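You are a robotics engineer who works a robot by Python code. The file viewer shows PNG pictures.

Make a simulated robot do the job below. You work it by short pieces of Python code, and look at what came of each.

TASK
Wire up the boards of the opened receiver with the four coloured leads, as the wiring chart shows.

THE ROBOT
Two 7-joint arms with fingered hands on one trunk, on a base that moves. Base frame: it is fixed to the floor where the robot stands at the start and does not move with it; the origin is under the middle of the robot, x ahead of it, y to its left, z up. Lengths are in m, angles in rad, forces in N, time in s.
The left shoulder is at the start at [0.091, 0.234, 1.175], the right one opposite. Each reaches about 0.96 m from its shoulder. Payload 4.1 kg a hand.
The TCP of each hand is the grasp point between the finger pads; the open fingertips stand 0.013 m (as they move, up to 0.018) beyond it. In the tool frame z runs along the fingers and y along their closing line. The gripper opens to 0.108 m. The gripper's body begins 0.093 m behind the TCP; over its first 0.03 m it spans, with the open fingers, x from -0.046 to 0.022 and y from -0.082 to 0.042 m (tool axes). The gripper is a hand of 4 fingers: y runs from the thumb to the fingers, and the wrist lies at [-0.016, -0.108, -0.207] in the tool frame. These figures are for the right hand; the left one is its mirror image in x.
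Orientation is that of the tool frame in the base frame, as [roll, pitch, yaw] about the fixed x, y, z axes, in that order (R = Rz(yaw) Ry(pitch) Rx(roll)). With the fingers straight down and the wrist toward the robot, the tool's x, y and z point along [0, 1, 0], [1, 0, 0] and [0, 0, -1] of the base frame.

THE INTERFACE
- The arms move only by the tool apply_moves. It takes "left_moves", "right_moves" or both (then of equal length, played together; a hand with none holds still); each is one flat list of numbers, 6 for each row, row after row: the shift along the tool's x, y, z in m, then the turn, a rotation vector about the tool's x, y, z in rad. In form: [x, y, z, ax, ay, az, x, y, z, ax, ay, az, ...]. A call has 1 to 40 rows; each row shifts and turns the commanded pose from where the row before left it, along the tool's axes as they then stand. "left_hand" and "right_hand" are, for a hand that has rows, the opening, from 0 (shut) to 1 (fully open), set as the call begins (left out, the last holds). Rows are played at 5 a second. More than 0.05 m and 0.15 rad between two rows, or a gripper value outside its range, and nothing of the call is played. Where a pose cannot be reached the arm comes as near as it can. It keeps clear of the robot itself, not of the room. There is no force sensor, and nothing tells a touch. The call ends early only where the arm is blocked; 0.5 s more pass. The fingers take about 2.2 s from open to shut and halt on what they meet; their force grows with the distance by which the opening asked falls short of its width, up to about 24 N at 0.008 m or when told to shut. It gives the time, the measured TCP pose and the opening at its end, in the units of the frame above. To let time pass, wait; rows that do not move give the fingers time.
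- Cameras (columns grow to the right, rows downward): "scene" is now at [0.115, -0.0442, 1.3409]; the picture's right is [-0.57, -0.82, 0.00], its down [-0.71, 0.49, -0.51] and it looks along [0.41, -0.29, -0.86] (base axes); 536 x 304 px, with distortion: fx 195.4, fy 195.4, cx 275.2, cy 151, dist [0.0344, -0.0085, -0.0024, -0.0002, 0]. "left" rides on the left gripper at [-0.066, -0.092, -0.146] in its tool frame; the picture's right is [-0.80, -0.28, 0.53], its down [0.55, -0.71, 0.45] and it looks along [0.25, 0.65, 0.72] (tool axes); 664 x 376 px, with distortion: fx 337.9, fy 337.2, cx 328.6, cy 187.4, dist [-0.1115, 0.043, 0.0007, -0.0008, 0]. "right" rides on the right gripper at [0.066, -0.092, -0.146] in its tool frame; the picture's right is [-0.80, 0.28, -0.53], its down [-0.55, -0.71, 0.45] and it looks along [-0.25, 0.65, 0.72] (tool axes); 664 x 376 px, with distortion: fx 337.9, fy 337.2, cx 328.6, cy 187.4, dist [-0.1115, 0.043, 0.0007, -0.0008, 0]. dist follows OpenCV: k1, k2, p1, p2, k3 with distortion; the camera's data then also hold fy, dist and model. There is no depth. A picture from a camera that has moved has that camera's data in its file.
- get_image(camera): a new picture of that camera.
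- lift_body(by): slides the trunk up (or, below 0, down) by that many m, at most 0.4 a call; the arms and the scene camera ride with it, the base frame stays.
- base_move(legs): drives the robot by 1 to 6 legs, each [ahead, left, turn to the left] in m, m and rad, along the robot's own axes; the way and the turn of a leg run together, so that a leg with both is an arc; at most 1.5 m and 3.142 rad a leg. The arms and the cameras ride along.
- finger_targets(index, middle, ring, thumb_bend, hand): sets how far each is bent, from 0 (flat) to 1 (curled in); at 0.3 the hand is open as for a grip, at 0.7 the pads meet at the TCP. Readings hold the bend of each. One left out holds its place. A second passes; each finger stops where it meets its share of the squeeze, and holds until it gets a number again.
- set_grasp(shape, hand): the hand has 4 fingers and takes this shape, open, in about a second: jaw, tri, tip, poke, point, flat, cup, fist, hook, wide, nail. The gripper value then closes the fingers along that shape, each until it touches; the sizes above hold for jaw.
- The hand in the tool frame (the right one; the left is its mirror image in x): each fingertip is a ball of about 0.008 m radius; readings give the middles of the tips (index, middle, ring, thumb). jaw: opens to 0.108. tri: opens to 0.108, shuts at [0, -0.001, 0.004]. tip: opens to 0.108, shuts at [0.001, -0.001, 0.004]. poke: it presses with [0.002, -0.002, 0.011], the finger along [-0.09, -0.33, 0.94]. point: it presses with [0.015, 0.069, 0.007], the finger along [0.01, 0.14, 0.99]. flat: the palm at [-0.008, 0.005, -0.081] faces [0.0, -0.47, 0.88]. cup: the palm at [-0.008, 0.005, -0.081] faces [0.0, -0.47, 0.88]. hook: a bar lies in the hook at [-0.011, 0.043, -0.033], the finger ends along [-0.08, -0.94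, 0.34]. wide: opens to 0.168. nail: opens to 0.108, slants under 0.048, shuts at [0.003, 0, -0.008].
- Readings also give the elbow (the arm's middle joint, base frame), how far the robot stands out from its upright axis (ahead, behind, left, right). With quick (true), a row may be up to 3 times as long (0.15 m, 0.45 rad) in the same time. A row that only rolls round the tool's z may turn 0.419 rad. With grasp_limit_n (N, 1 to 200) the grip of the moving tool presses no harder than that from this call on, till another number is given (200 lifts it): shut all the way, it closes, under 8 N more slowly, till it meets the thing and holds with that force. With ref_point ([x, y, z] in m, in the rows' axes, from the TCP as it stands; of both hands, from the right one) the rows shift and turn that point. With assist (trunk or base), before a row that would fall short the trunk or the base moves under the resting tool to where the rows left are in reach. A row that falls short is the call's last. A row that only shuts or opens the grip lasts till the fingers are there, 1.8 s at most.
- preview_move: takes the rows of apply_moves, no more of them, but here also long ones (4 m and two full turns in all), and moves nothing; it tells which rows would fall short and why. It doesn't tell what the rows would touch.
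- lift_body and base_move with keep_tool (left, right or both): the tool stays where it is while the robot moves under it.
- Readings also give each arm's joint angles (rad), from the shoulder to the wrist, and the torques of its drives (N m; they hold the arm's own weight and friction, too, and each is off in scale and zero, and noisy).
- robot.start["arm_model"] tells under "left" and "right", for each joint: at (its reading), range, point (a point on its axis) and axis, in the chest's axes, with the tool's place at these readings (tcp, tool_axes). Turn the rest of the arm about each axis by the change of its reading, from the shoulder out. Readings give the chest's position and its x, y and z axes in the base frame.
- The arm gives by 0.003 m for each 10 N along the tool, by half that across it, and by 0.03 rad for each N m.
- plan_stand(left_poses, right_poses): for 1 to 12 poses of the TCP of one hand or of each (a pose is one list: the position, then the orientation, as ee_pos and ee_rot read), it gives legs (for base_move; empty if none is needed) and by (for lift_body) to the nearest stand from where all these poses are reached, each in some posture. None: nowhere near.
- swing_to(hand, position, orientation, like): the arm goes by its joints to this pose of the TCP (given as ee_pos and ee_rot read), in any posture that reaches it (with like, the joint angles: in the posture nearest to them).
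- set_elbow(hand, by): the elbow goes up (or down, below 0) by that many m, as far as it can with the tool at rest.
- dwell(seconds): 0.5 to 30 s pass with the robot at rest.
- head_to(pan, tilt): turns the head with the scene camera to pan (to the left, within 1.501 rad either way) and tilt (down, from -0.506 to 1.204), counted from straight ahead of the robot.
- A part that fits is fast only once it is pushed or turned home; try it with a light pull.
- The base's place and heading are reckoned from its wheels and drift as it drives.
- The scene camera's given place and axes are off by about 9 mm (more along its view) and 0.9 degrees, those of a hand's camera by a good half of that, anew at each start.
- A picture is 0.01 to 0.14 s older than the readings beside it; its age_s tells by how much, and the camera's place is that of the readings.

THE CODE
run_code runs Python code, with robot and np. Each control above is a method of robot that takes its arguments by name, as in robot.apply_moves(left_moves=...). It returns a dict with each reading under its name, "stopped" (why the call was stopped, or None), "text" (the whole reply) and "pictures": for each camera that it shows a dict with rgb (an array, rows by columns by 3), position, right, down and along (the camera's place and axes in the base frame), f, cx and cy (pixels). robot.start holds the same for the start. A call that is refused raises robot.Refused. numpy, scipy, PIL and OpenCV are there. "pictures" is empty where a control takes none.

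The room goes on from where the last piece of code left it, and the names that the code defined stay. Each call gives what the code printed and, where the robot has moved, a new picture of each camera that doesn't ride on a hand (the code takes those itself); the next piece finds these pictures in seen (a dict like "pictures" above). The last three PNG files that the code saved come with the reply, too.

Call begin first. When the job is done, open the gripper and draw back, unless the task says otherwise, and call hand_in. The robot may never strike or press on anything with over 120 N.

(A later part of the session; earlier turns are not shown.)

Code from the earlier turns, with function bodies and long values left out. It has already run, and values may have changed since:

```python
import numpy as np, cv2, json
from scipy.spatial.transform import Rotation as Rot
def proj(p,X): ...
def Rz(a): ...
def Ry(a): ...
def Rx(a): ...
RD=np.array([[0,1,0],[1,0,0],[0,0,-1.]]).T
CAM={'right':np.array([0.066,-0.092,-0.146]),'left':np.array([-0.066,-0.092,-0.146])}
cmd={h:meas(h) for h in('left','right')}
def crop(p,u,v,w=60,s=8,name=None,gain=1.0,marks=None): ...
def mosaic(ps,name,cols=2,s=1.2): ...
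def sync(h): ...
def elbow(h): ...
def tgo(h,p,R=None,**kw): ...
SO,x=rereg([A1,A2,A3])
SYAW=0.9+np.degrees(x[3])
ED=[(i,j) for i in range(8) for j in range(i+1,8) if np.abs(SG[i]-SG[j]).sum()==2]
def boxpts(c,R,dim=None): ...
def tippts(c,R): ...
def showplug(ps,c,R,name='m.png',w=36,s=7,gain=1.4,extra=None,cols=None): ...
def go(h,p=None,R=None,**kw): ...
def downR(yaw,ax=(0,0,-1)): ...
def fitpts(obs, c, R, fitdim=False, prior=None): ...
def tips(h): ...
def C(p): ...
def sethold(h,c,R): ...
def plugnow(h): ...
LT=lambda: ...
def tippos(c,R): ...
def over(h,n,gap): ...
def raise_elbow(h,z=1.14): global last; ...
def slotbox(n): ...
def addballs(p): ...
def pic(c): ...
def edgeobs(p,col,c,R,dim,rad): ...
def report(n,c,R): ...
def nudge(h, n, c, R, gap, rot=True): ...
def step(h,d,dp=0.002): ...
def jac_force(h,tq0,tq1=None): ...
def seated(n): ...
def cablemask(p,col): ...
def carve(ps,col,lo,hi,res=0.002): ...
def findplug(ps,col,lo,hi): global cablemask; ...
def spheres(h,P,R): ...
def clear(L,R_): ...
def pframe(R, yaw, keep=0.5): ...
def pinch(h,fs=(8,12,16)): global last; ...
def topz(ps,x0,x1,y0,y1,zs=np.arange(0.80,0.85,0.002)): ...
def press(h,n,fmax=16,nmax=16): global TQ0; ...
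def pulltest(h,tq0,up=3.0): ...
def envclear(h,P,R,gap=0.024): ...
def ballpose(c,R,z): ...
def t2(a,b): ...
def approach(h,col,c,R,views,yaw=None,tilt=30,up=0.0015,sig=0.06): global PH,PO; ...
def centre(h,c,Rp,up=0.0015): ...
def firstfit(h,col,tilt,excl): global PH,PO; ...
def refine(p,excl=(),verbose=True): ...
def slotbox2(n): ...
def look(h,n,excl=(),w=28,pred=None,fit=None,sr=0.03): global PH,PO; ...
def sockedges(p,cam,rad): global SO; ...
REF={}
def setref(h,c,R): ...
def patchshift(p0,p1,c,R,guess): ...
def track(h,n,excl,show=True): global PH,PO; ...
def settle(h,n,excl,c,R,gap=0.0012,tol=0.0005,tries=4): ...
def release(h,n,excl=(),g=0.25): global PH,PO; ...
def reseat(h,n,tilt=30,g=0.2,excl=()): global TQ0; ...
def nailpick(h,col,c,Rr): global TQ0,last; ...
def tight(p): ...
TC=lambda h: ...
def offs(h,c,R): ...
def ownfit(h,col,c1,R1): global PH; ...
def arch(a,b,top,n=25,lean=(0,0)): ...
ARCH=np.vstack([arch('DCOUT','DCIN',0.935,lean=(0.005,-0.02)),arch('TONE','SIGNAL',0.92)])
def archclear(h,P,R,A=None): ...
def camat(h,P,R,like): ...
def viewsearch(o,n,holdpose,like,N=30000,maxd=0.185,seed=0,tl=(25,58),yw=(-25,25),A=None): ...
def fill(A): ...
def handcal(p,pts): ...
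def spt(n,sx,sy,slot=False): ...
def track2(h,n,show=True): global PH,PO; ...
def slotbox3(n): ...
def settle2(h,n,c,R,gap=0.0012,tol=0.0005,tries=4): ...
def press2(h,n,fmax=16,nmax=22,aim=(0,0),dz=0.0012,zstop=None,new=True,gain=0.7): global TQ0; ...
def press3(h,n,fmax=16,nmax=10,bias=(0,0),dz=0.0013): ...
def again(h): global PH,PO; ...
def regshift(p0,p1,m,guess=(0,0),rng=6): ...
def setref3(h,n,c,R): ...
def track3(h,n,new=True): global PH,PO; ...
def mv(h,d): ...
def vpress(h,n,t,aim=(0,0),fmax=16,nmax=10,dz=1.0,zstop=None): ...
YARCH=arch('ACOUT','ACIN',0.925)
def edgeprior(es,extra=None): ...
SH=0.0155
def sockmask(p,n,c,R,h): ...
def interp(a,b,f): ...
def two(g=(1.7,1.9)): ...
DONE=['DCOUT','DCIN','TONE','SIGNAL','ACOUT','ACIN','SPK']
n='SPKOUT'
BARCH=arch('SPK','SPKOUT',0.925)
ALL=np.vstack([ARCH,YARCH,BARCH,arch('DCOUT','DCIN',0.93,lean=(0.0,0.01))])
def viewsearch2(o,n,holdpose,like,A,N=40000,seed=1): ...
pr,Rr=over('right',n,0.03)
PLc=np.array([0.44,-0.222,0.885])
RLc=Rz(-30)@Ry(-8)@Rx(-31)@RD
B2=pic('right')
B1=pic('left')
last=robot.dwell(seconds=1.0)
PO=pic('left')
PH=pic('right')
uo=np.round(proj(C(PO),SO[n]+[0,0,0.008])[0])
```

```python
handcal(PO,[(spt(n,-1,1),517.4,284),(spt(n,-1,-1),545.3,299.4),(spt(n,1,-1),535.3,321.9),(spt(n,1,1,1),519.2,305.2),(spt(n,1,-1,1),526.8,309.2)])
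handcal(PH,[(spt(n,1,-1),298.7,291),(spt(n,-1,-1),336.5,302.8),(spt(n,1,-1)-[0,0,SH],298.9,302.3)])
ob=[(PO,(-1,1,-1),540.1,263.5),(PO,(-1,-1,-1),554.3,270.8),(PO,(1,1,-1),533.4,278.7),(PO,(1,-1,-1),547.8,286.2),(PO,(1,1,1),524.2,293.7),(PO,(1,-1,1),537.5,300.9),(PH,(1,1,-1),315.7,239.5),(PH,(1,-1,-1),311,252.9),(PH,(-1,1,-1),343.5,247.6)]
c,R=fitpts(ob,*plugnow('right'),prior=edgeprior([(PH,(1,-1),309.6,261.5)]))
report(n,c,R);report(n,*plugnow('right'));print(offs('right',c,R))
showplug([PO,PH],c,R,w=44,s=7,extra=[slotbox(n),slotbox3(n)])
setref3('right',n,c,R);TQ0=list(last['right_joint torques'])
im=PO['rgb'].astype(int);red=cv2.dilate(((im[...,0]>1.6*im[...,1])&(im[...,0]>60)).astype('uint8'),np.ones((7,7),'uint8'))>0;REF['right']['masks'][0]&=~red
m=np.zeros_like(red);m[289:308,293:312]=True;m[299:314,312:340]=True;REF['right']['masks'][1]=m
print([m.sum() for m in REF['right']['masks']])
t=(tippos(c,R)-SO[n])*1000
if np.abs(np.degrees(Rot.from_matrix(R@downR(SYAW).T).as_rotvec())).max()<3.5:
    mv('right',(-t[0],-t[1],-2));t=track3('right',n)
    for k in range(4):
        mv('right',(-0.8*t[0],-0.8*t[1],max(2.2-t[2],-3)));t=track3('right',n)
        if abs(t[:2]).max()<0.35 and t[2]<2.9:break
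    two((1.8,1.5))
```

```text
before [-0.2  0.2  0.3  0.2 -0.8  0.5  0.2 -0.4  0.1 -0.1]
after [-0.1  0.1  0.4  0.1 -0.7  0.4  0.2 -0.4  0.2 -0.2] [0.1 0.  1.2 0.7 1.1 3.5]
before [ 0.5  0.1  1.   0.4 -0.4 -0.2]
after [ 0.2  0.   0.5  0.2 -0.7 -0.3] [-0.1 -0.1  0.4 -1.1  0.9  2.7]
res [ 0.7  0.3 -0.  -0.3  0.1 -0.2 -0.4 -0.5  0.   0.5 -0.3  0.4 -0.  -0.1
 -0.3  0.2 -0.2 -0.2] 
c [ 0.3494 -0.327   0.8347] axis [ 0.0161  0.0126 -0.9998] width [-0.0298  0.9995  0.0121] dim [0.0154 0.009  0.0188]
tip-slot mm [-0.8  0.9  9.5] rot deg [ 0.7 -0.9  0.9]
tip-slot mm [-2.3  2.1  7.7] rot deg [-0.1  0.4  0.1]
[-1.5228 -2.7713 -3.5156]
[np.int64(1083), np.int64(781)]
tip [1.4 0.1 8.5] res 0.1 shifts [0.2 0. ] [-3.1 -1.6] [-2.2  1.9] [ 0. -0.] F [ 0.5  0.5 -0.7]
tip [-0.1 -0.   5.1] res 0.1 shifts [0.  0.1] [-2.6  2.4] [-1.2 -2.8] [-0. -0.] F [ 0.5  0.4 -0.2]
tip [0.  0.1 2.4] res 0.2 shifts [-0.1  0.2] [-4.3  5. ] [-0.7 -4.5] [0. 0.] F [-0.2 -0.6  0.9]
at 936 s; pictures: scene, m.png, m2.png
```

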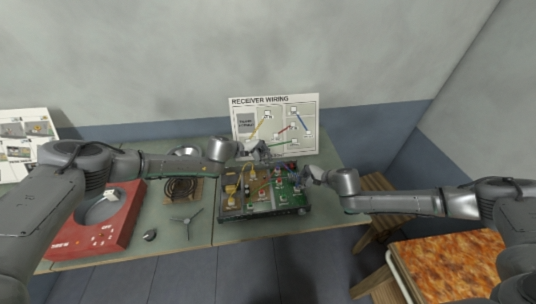

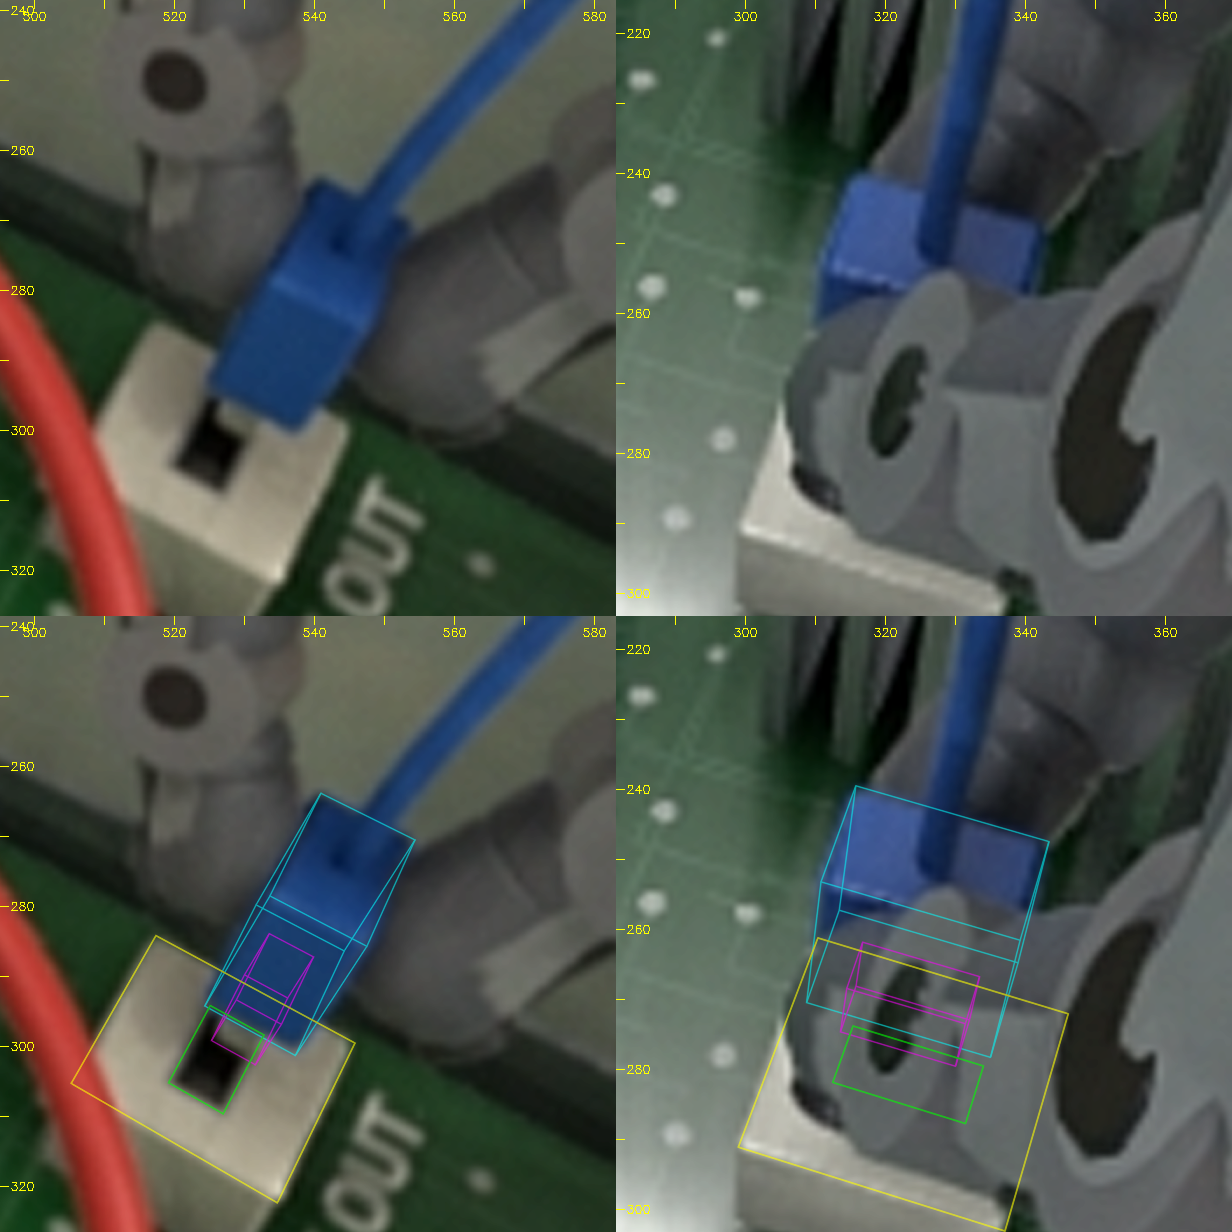

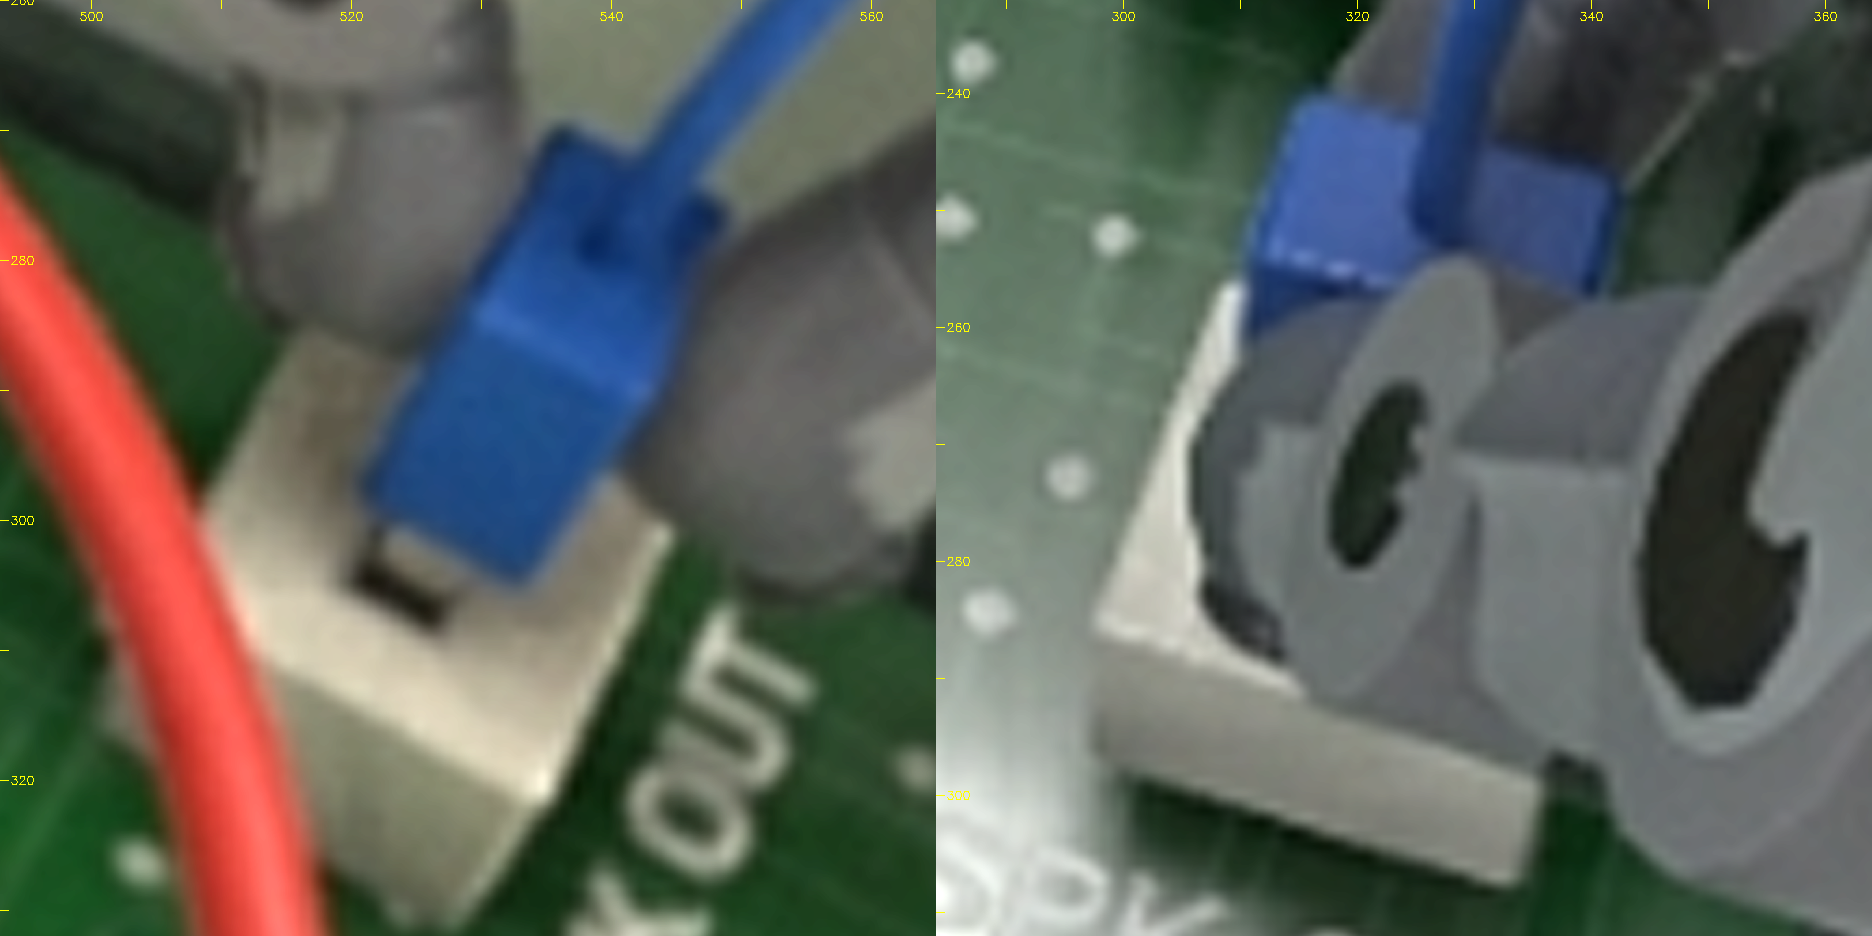

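```python
t=vpress('right',n,t,aim=(0.1,0),fmax=6.5,nmax=8,dz=0.9)
if t[2]<-1.0: t=vpress('right',n,t,aim=(0.2,0.2),fmax=13,nmax=9,dz=1.0,zstop=-6.3)
two((1.8,1.5));tips('right')
```

```text
tip [0.1 0.6 2.5] res 0.1 shifts [-0.1  0.2] [-4.7  5.2] [ 0.1 -4.2] [ 0.1 -0. ] F [-0.8 -1.   0.9]
tip [-0.2  0.2  1.1] res 0.2 shifts [0.  0.3] [-4.6  6.4] [-0.3 -5.9] [ 0.  -0.2] F [ 0.5 -0.6  1.6]
tip [-2.   1.9  0.6] res 0.1 shifts [-0.1  0.2] [-3.3  9.7] [-0.2 -6.9] [-4.   1.1] F [-0.7 -0.9  1. ]
tip [-0.6  0.8 -0.4] res 0.5 shifts [-0.1  0.3] [-4.9  8.8] [-1.8 -6.8] [-2.8  0.4] F [ 0.8  0.1 -0.3]
tip [ 1.9 -0.7 -0.2] res 0.2 shifts [-0.4  0.1] [-8.2  4.9] [-2.4 -6.1] [ 0.2 -1.8] F [-0.5  0.7  1.1]
tip [ 1.7 -0.9 -0.6] res 0.4 shifts [-0.1  0.2] [-7.7  5.4] [-2.2 -6.9] [ 0.7 -2.2] F [1.1 0.2 1.8]
tip [ 0.8 -0.5 -0.7] res 0.4 shifts [-0.5  0.2] [-6.9  6.7] [-2.5 -8.4] [-0.8 -2.6] F [-3.5 -4.4  5.6]
tip [ 1.3 -0.3 -0.9] res 0.2 shifts [-0.3  0.1] [-7.8  6.4] [-0.7 -6.9] [ 0.9 -1.6] F [ 0.8 -0.2  4.9]
right tips [0.001  0.0097 0.0048] [ 0.0005 -0.0099  0.0026] dist 0.0197 gap 0.0067
at 942 s; pictures: scene, m2.png
```

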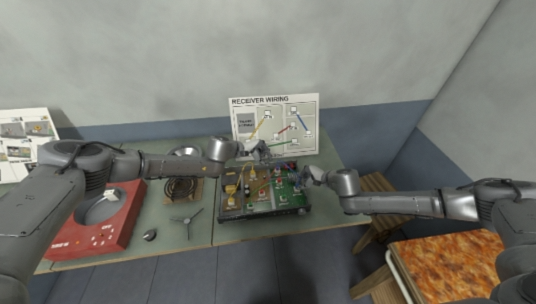

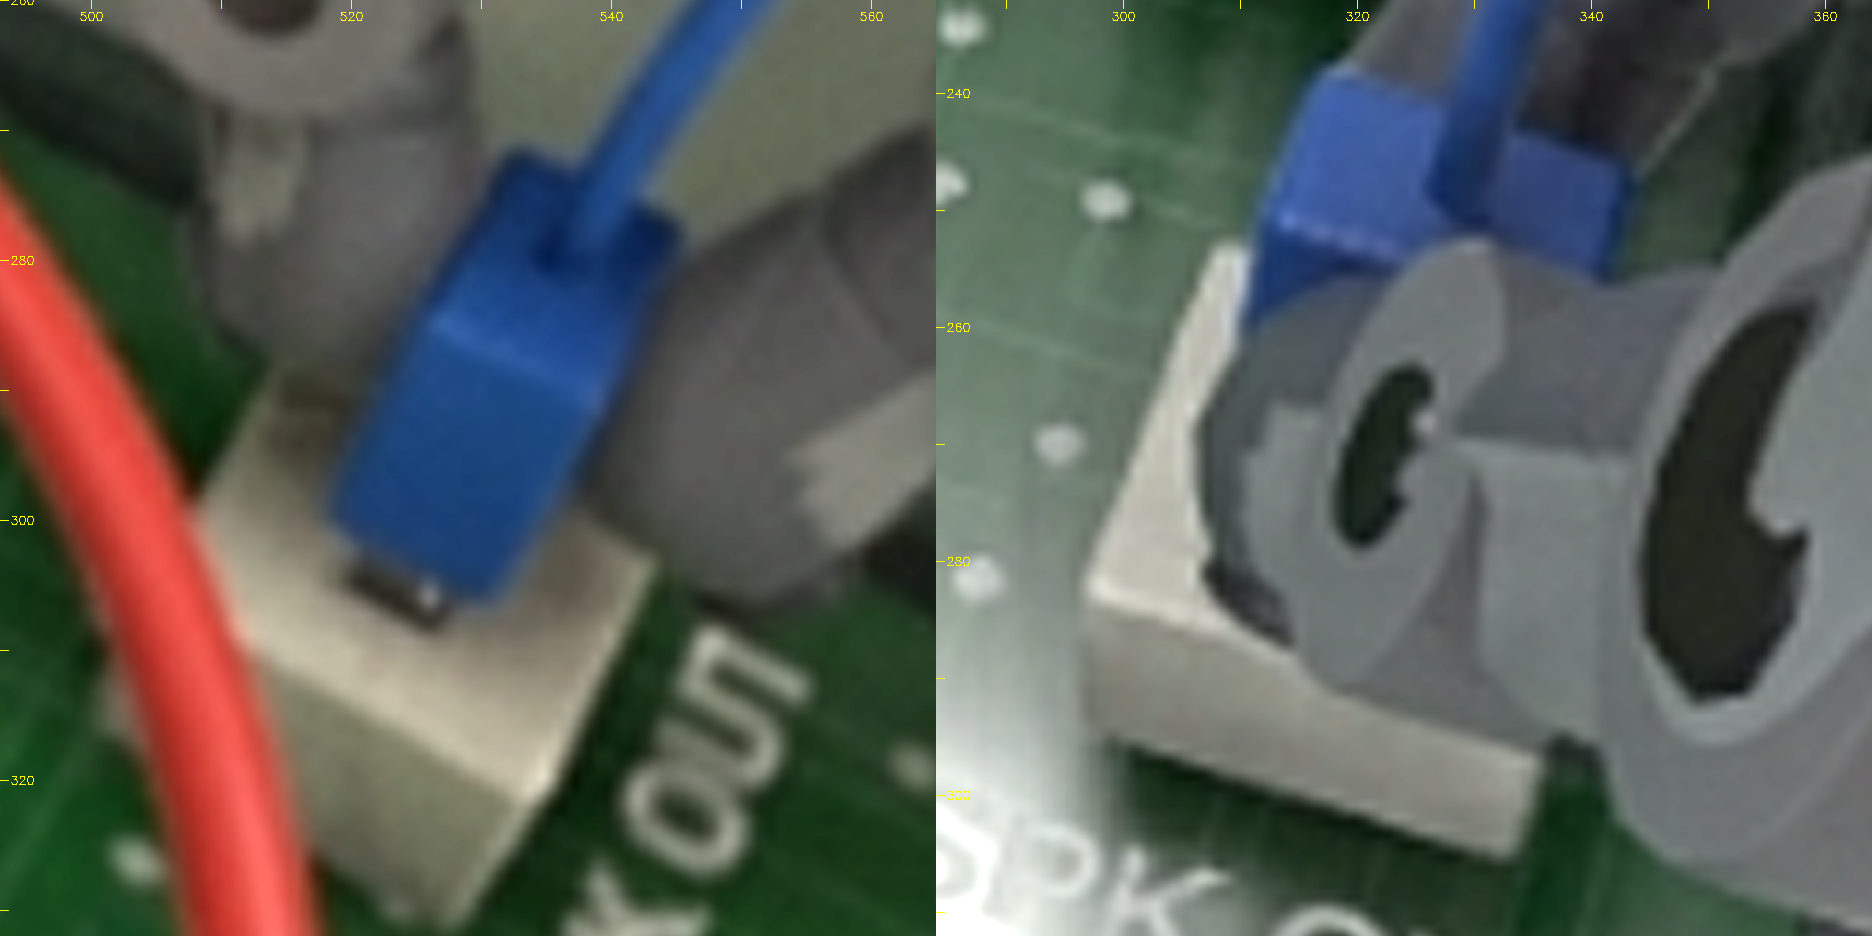

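```python
handcal(PO,[(spt(n,1,-1),534.9,321.9),(spt(n,1,1,1),518.8,305.2),(spt(n,1,-1,1),526.5,309.1)])
handcal(PH,[(spt(n,1,-1),296.5,282.9),(spt(n,1,1),308.1,252.3),(spt(n,1,-1)-[0,0,SH],296.7,294.2),(spt(n,-1,-1)-[0,0,SH],333.3,305.7)])
ob=[(PO,(-1,1,-1),532.5,270.9),(PO,(-1,-1,-1),546.2,277.8),(PO,(1,1,-1),525.7,284.8),(PO,(1,-1,-1),539.2,291.2),(PO,(1,1,1),517.6,300.4),(PO,(1,-1,1),530.5,307.1),(PH,(1,1,-1),317,237.1),(PH,(1,-1,-1),312.4,250.2),(PH,(-1,1,-1),344.6,246.7)]
c,R=fitpts(ob,*plugnow('right'),prior=edgeprior([(PH,(1,-1),310.2,259.8)]))
report(n,c,R);print(((tippts(c,R)-SO[n])*1000)[1::2],offs('right',c,R))
showplug([PO,PH],c,R,w=44,s=7,extra=[slotbox(n),slotbox3(n)])
```

```text
before [-0.7  0.4  0.2 -0.5  0.1 -0.1]
after [-0.6  0.4  0.4 -0.4  0.2 -0. ] [0.  0.1 1.3 1.5 1.5 4.6]
before [-1.3 -1.1 -0.7 -1.2 -1.9 -0.3 -0.9  0.1]
after [ 0.1 -0.4  0.4 -0.3 -0.6  0.2  0.2  0.5] [-0.4 -1.  -1.3 -1.5  0.5  5.8]
res [ 0.6 -0.  -0.3 -0.6 -0.  -0.5 -0.3 -0.1  0.2  0.1 -0.3  0.2  0.3  0.4
 -0.2  0.3 -0.3 -0.3] 
c [ 0.3511 -0.3285  0.8233] axis [-0.0274  0.0598 -0.9978] width [-0.0107  0.9981  0.0601] dim [0.0154 0.009  0.0188]
tip-slot mm [ 0.2  0.1 -1.8] rot deg [ 3.4  1.6 -0.1]
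[[-1.9763 -4.8757 -2.061 ]
 [ 2.5217 -4.82   -2.1809]
 [-2.0838  5.1057 -1.4595]
 [ 2.4143  5.1613 -1.5795]] [-0.981  -2.3416 -2.9992]
at 942 s; pictures: m.png
```

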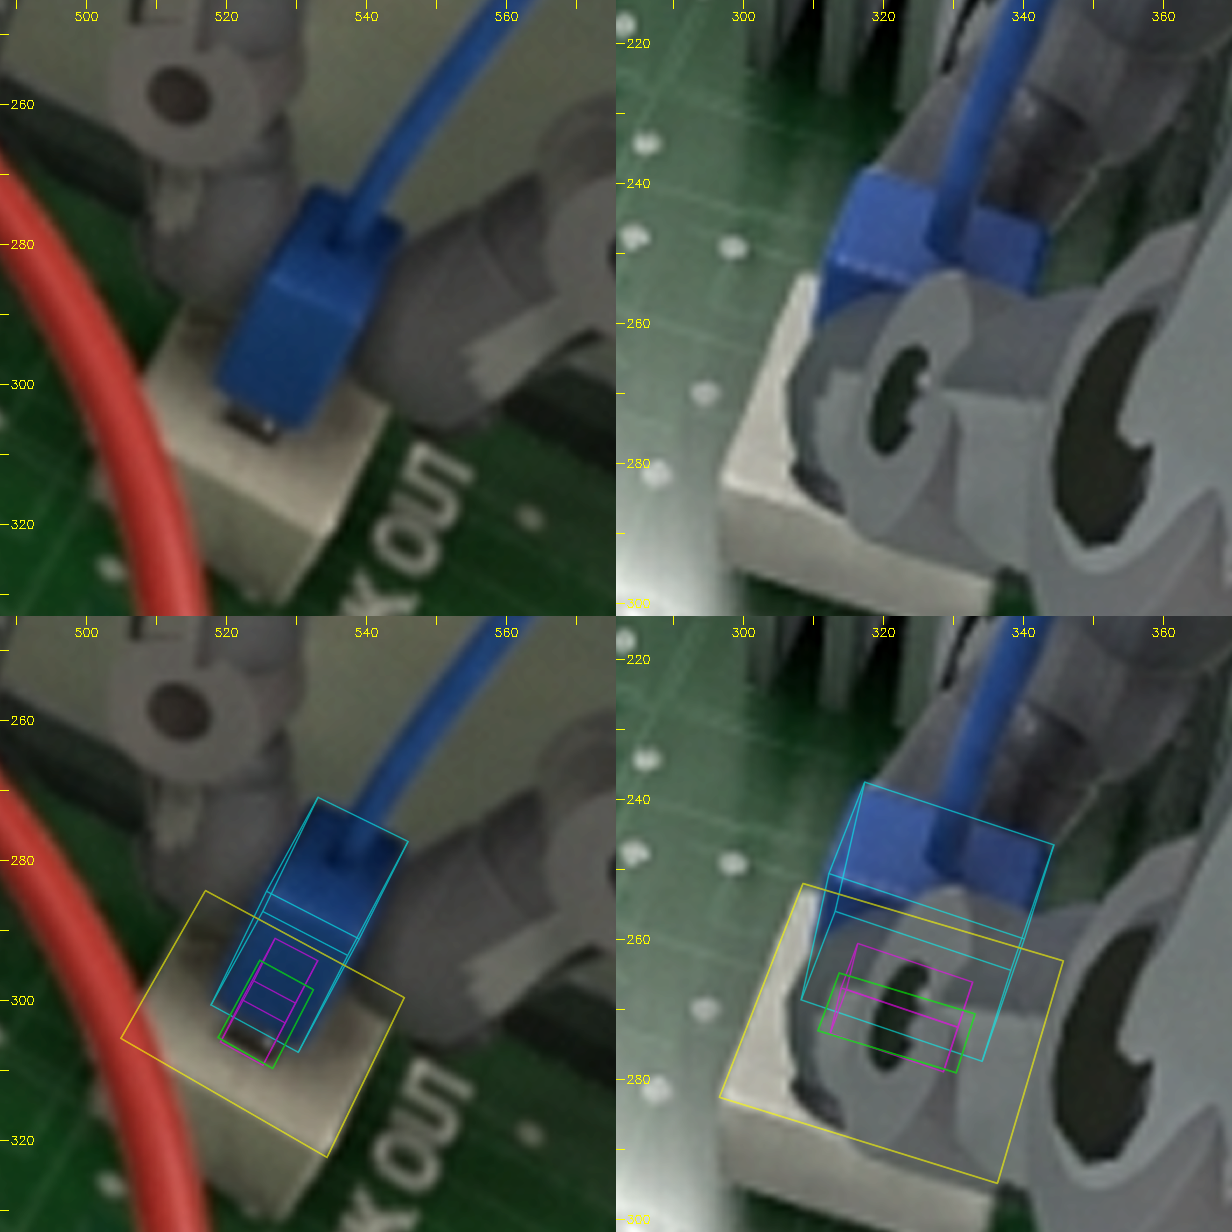

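```python
setref3('right',n,c,R)
REF['right']['masks'][0]&=~red
m=np.zeros_like(red);m[268:300,291:303]=True;m[292:301,303:312]=True;m[298:310,312:330]=True;REF['right']['masks'][1]=m
aim=((tippos(c,R)-c)*1000)[:2]*0.8;t=(tippos(c,R)-SO[n])*1000;print(aim)
mv('right',(-0.4,0.5,0));t=track3('right',n)
t=vpress('right',n,t,aim=aim,fmax=13.5,nmax=10,dz=1.0,zstop=-6.3)
two((1.8,1.5));tips('right')
```

```text
[-0.3699  0.8089]
tip [-2.   0.2 -2.2] res 0.0 shifts [-0.1  0.3] [2.8 2.5] [-1. -3.] [-2.4  0.5] F [-3.8 -5.6  5.1]
tip [-0.   0.8 -1.8] res 0.1 shifts [-0.3  0. ] [-0.3  0.8] [2.3 0.4] [1.1 0.4] F [-0.4 -0.9  6.7]
tip [-0.2  0.9 -1.7] res 0.1 shifts [-0.2 -0.1] [-0.   0.7] [ 2.7 -0.2] [ 1.4 -0.1] F [-0.7 -2.3  8.9]
tip [-0.3  1.  -2. ] res 0.1 shifts [ 0.  -0.3] [0.2 1. ] [ 3.  -0.7] [ 1.3 -0.2] F [-0.2 -2.4 10.6]
tip [-0.5  1.2 -2.6] res 0.0 shifts [-0.1 -0.4] [-0.   1.7] [ 3.5 -1.3] [ 1.4 -0.2] F [ 1.1 -2.  11.9]
tip [-0.3  0.6 -2.9] res 0.0 shifts [-0.3 -0.5] [-0.4  1.3] [ 2.6 -1.5] [ 1.5 -0.2] F [ 0.8 -1.2 11.4]
tip [-0.4  0.4 -3.1] res 0.1 shifts [-0.  -0.5] [0.1 1.4] [ 2.4 -2. ] [ 1.6 -0.3] F [ 2.6 -0.1 11.1]
tip [-0.9  0.9 -4.8] res 0.1 shifts [-0.2 -0.6] [-0.5  3.2] [ 2.2 -4.1] [-0.2 -0.3] F [ 0.1 -1.6  9.5]
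tip [-0.6  0.2 -6.4] res 0.1 shifts [ 0.1 -0.4] [-1.   3.8] [ 1.7 -4.8] [0.6 0.2] F [1.4 0.  7.4]
right tips [0.004  0.0097 0.0047] [ 0.0008 -0.0106  0.0034] dist 0.0206 gap 0.0074
at 949 s; pictures: scene, m2.png
```

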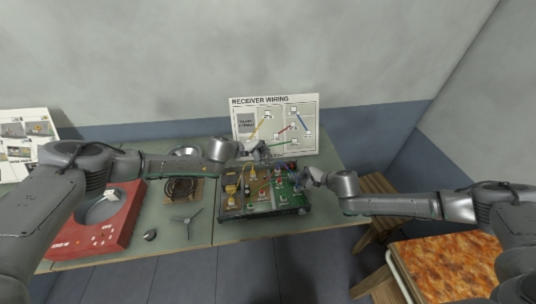

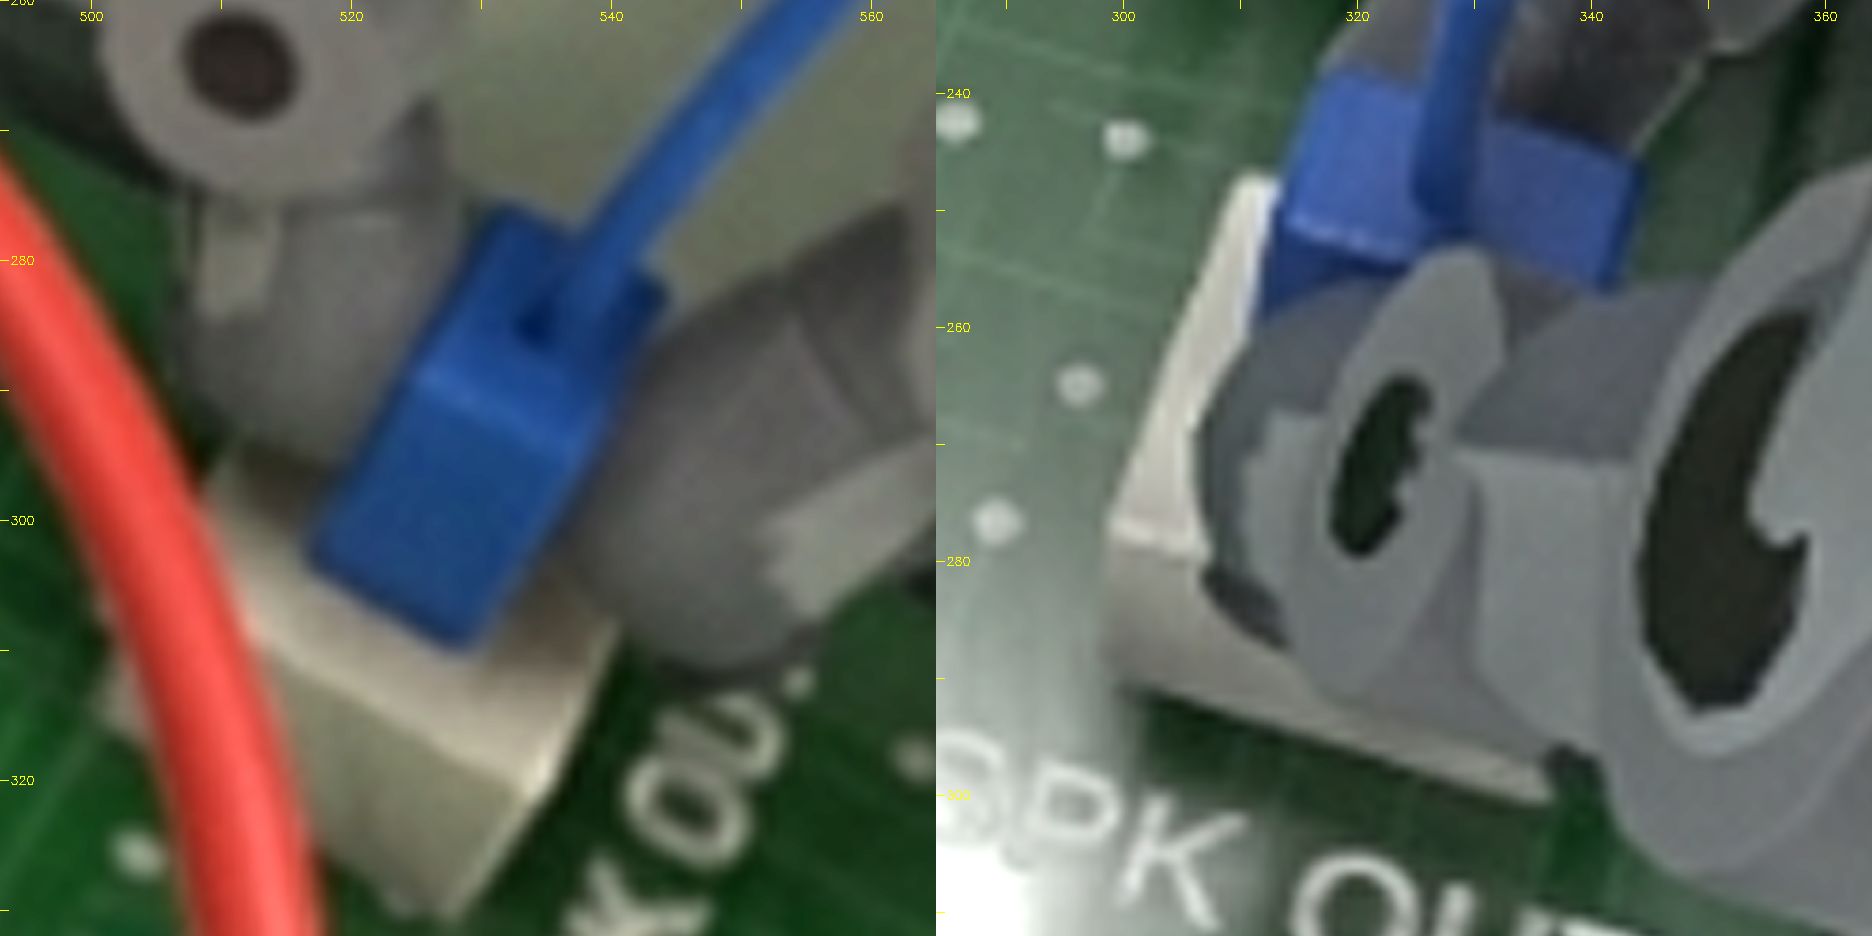

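```python
for k in range(9):
    mv('right',(0,0,-1.1));t=track3('right',n)
    if jac_force('right',TQ0)[2]>17.5:break
print('pull');tips('right')
for d in (3,3,2,1.5,1.2,1,1,1,1,1):
    mv('right',(0,0,d));t=track3('right',n)
    if jac_force('right',TQ0)[2]<-3.5:break
print('home');mv('right',(0,0,-6));mv('right',(0,0,-4.5));t=track3('right',n)
two((1.8,1.5))
mv('right',(0,0,7.5));t=track3('right',n)
```

```text
tip [-1.   0.2 -7.4] res 0.5 shifts [-0.6 -0.1] [-1.6  4.7] [ 0.9 -7. ] [-0.8 -0.3] F [ 0.4 -0.7  8.2]
tip [-1.   0.2 -7.5] res 0.6 shifts [-0.3 -0.5] [-1.4  4.4] [ 1.1 -6.8] [-0.7  0.1] F [-2.6 -4.3 14.3]
tip [-1.   0.2 -7.4] res 0.6 shifts [-0.5 -0.3] [-1.6  4.5] [ 1.2 -6.8] [-0.7  0.1] F [-1.3 -3.  12.8]
tip [-1.   0.1 -7.6] res 0.6 shifts [-0.4 -0.7] [-1.5  4.2] [ 1.1 -6.9] [-0.7  0.1] F [ 0.2 -0.6 13.2]
tip [-1.1  0.2 -7.5] res 0.7 shifts [-0.9 -0.5] [-1.9  4.4] [ 1.3 -6.9] [-0.6  0.1] F [-1.  -2.4 16.1]
tip [-1.5 -0.5 -8.7] res 1.2 shifts [-0.9 -0.3] [-1.7  4.6] [-0.3 -8.3] [-1.8  1. ] F [-2.6 -5.6 17.4]
tip [-1.5 -0.8 -9.2] res 1.2 shifts [-1.  -0.2] [-1.8  4.9] [-0.6 -8.8] [-1.8  1.2] F [-1.9 -6.8 20.2]
pull
right tips [0.0066 0.0103 0.004 ] [ 0.0008 -0.0106  0.0034] dist 0.0217 gap 0.0079
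tip [-1.5 -0.8 -9. ] res 1.2 shifts [-0.7 -0. ] [-1.5  5. ] [-0.6 -8.6] [-1.8  1.2] F [-4.1 -7.3 16.4]
tip [-1.5 -0.6 -9. ] res 1.3 shifts [-0.   0.2] [-1.   5.2] [-0.1 -8.6] [-1.7  1.1] F [ 1.7 -0.3  9.7]
tip [-0.9  0.  -8. ] res 1.3 shifts [0.2 0.1] [-1.5  4.4] [ 1.4 -6.6] [-0.7  1.2] F [-0.2 -3.6  8.3]
tip [-1.1  0.2 -8.1] res 1.3 shifts [0.5 0.1] [-1.   4.8] [ 1.8 -6.7] [-0.6  1.2] F [ 0.5 -2.9  4.4]
tip [-1.1  0.4 -7.8] res 1.2 shifts [0.3 0.2] [-1.1  5. ] [ 2.  -6.3] [-0.7  1.4] F [-1.6 -3.3  1.4]
tip [-1.1  0.4 -7.7] res 1.1 shifts [0.4 0.3] [-1.  5.] [ 1.9 -5.8] [-0.7  1.7] F [-2.4 -3.6 -1.8]
tip [-1.3  0.8 -7.2] res 1.1 shifts [1.  0.4] [-0.2  5.3] [ 2.6 -5.1] [-0.8  2. ] F [-0.8 -1.3 -6.3]
home
tip [-1.4  0.5 -7.8] res 1.4 shifts [-0.8 -0.2] [-1.9  4.7] [ 2.4 -5.9] [-0.7  2.2] F [ 1.2 -2.8 14.3]
tip [-1.5  0.2 -7.9] res 1.2 shifts [1.  0.1] [0.2 5. ] [ 1.8 -6.3] [-0.8  2.1] F [ 1.2 -1.2  1.1]
at 963 s; pictures: scene, m2.png
```

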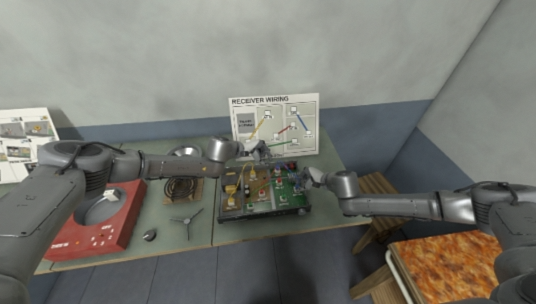

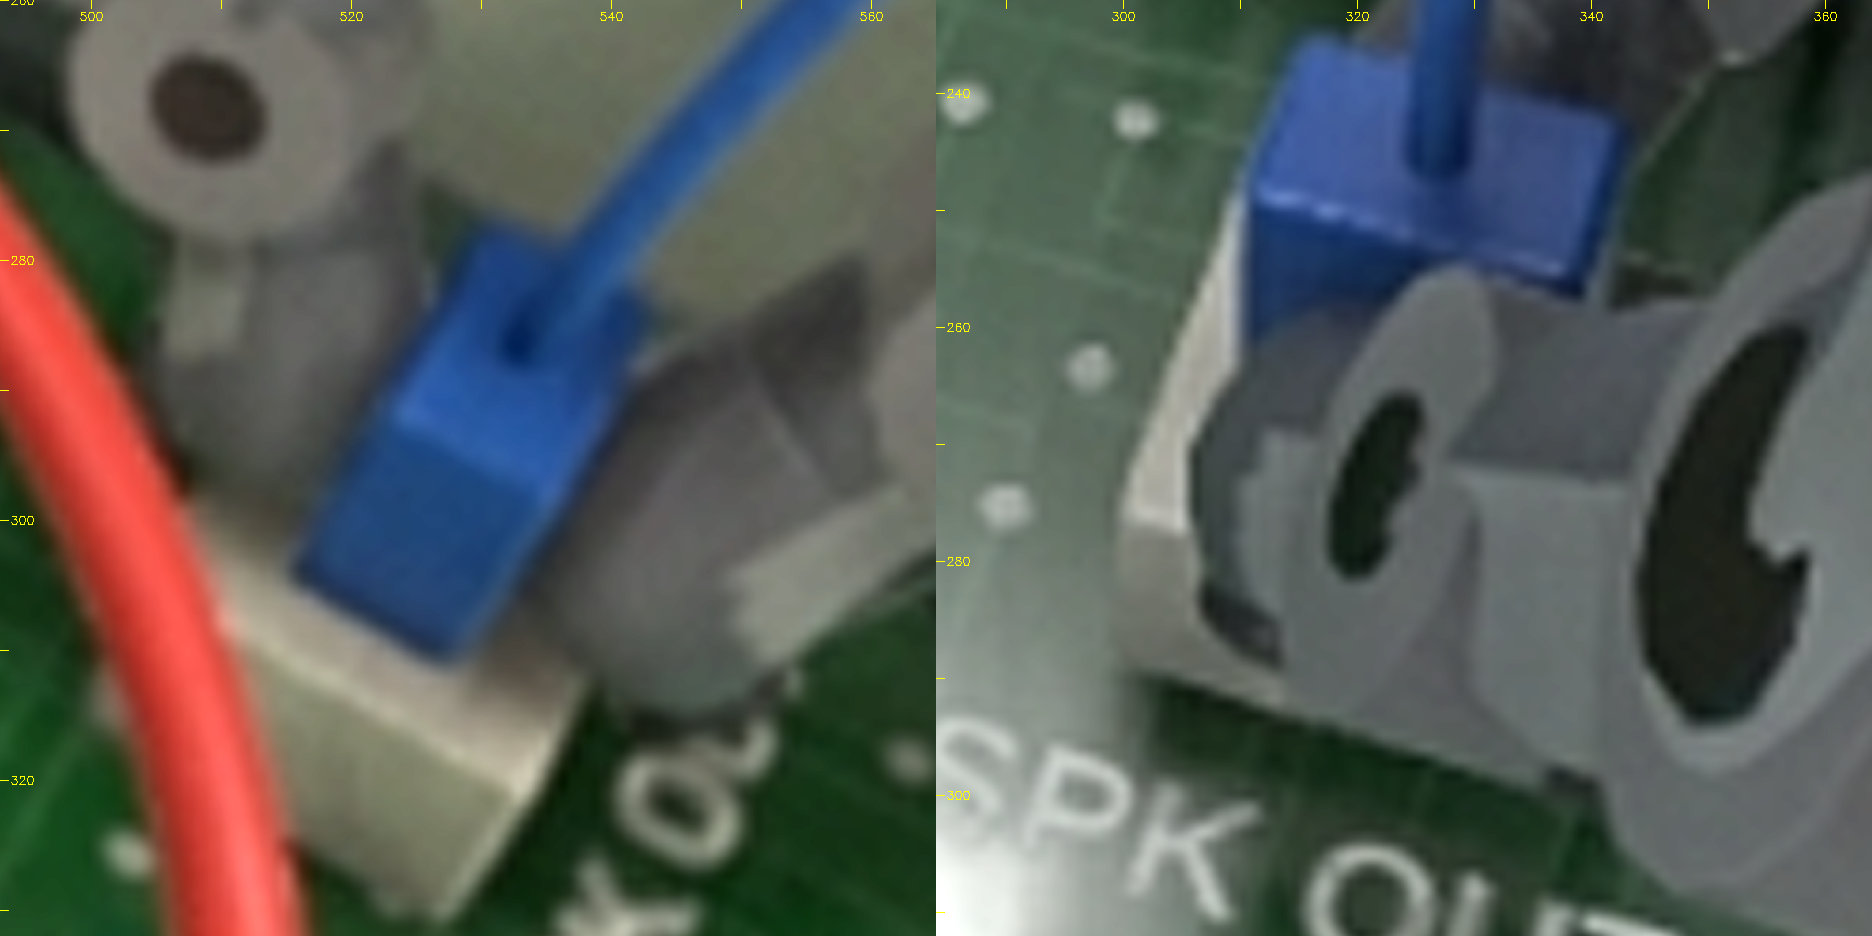

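```python
go('right',grip=0.22,quiet=True);go('right',grip=0.22,quiet=True);tips('right')
sync('right');go('right',cmd['right'][0]+[0,-0.012,0.020],dp=0.006,quiet=True)
go('right',cmd['right'][0]+[0,-0.03,0.025],dp=0.008,quiet=True)
last=robot.dwell(seconds=0.5)
DONE=['DCOUT','DCIN','TONE','SIGNAL','ACOUT','ACIN','SPK','SPKOUT']
again('right');refine(PO,DONE);refine(PH,DONE);F1,F2=PO,PH
showplug([PO,PH],*seated(n),w=32,s=7,name='m2.png',extra=[slotbox3(n)]);mosaic([PO,PH],'m.png',2,1.4)
sync('left');tgo('left',cmd['left'][0]+[0.005,0.005,0.1],dp=0.012)
```

```text
right tips [0.0002 0.0199 0.0043] [-0.0015 -0.0201  0.0041] dist 0.0400 gap 0.0247
left [] [] edges {'DCIN': 10, 'SPK': 4, 'SPKOUT': 5} med 0.26 dx [-0.1  0.8  1.2 -1.1 -2.1  0.7]
right [] [] edges {'ACIN': 7, 'DCOUT': 9, 'SIGNAL': 13, 'DCIN': 11, 'SPK': 14, 'SPKOUT': 11} med 0.16 dx [-1.8 -0.3  0.5 -2.3  1.4  1.6]
left t=970.6 p [ 0.4476 -0.2144  0.9963] err(mm) [ 0.9 -1.3  2.4] rot err [0. 0. 0.] gap 0.0097 stopped None
at 971 s; pictures: scene, m2.png, m.png
```

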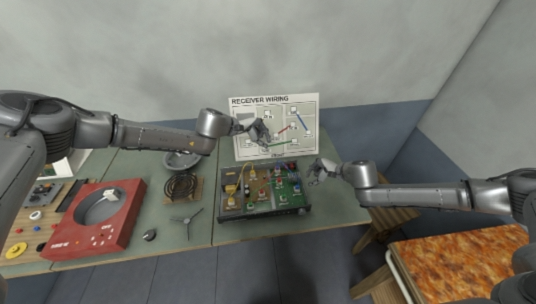

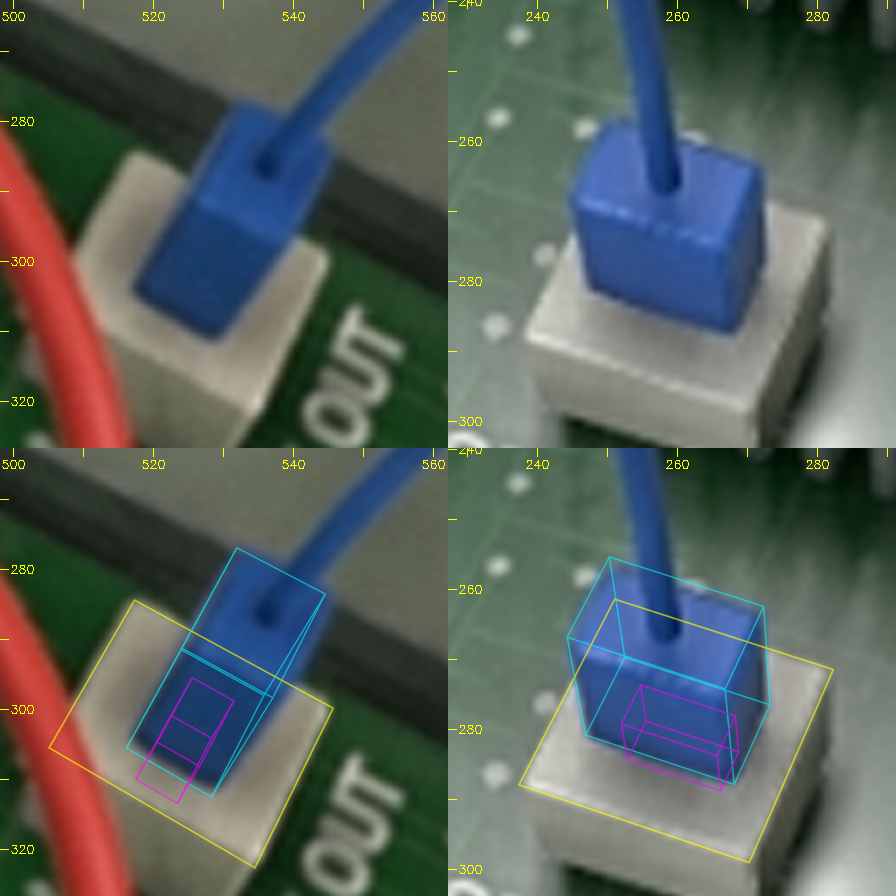

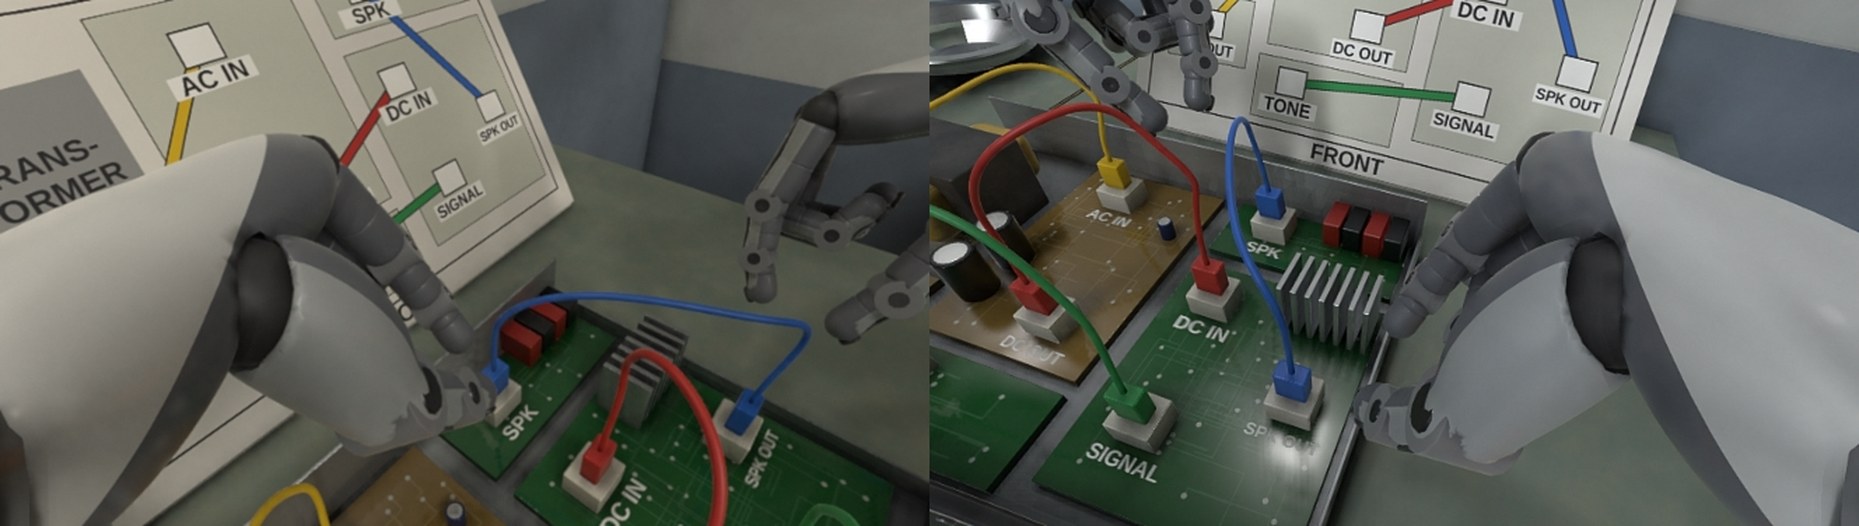

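```python
tgo('left',np.array([0.40,-0.10,1.03]),Rz(-20)@Rx(-35)@RD,dp=0.02,quiet=True)
tgo('left',np.array([0.37,0.03,0.93]),Rz(-28)@Ry(-3)@Rx(-50)@RD,dp=0.02,quiet=True)
tgo('right',np.array([0.385,-0.40,0.90]),Rz(15)@Rx(40)@RD,dp=0.012,quiet=True)
tgo('right',np.array([0.41,-0.405,0.875]),Rz(24)@Ry(-4)@Rx(52)@RD,dp=0.012,quiet=True)
last=robot.dwell(seconds=1.0);print(elbow('left'),elbow('right'))
G1=pic('left');G2=pic('right');refine(G1,DONE);refine(G2,DONE)
mosaic([G1,G2],'m.png',2,1.4)
def sheet(p,ns,name):
    out=[]
    for k in ns:
        cam=C(p);c,R=seated(k);u,v=proj(cam,c-[0,0,0.005])[0];D=np.linalg.norm(c-cam['position']);w=int(round(338*0.021/D));s=250/(2*w)
        a=crop(p,u,v,w,s,gain=1.5);a=cv2.resize(a,(250,250));im=a.copy()
        for P,col in[(boxpts(c,R),(0,255,255)),slotbox3(k)]:
            uv=(proj(cam,P)-[u-w,v-w])*s
            for i,j in ED: cv2.line(im,tuple(int(t) for t in uv[i]*16),tuple(int(t) for t in uv[j]*16),col,1,cv2.LINE_AA,4)
        cv2.putText(a,k,(5,240),0,0.6,(255,255,255),2);out.append(np.vstack([a,cv2.addWeighted(im,0.6,a,0.4,0)]))
    mosaic(out,name,len(out),1)
sheet(G1,DONE,'m2.png');sheet(G2,DONE,'m3.png')
```

```text
[0.1012 0.3592 1.2536] [ 0.0998 -0.6606  1.1904]
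left [] [] edges {'ACOUT': 20, 'ACIN': 12, 'TONE': 20, 'DCOUT': 21, 'SIGNAL': 12, 'DCIN': 10, 'SPK': 11, 'SPKOUT': 5} med 0.25 dx [ 0.2 -0.8  2.9  0.4 -0.7  0.9]
right [] [] edges {'ACOUT': 20, 'ACIN': 12, 'TONE': 12, 'DCOUT': 22, 'SIGNAL': 19, 'DCIN': 16, 'SPK': 11, 'SPKOUT': 22} med 0.16 dx [-0.8 -0.4  0.5 -1.3  1.   0.5]
at 980 s; pictures: scene, m.png, m2.png, m3.png
```

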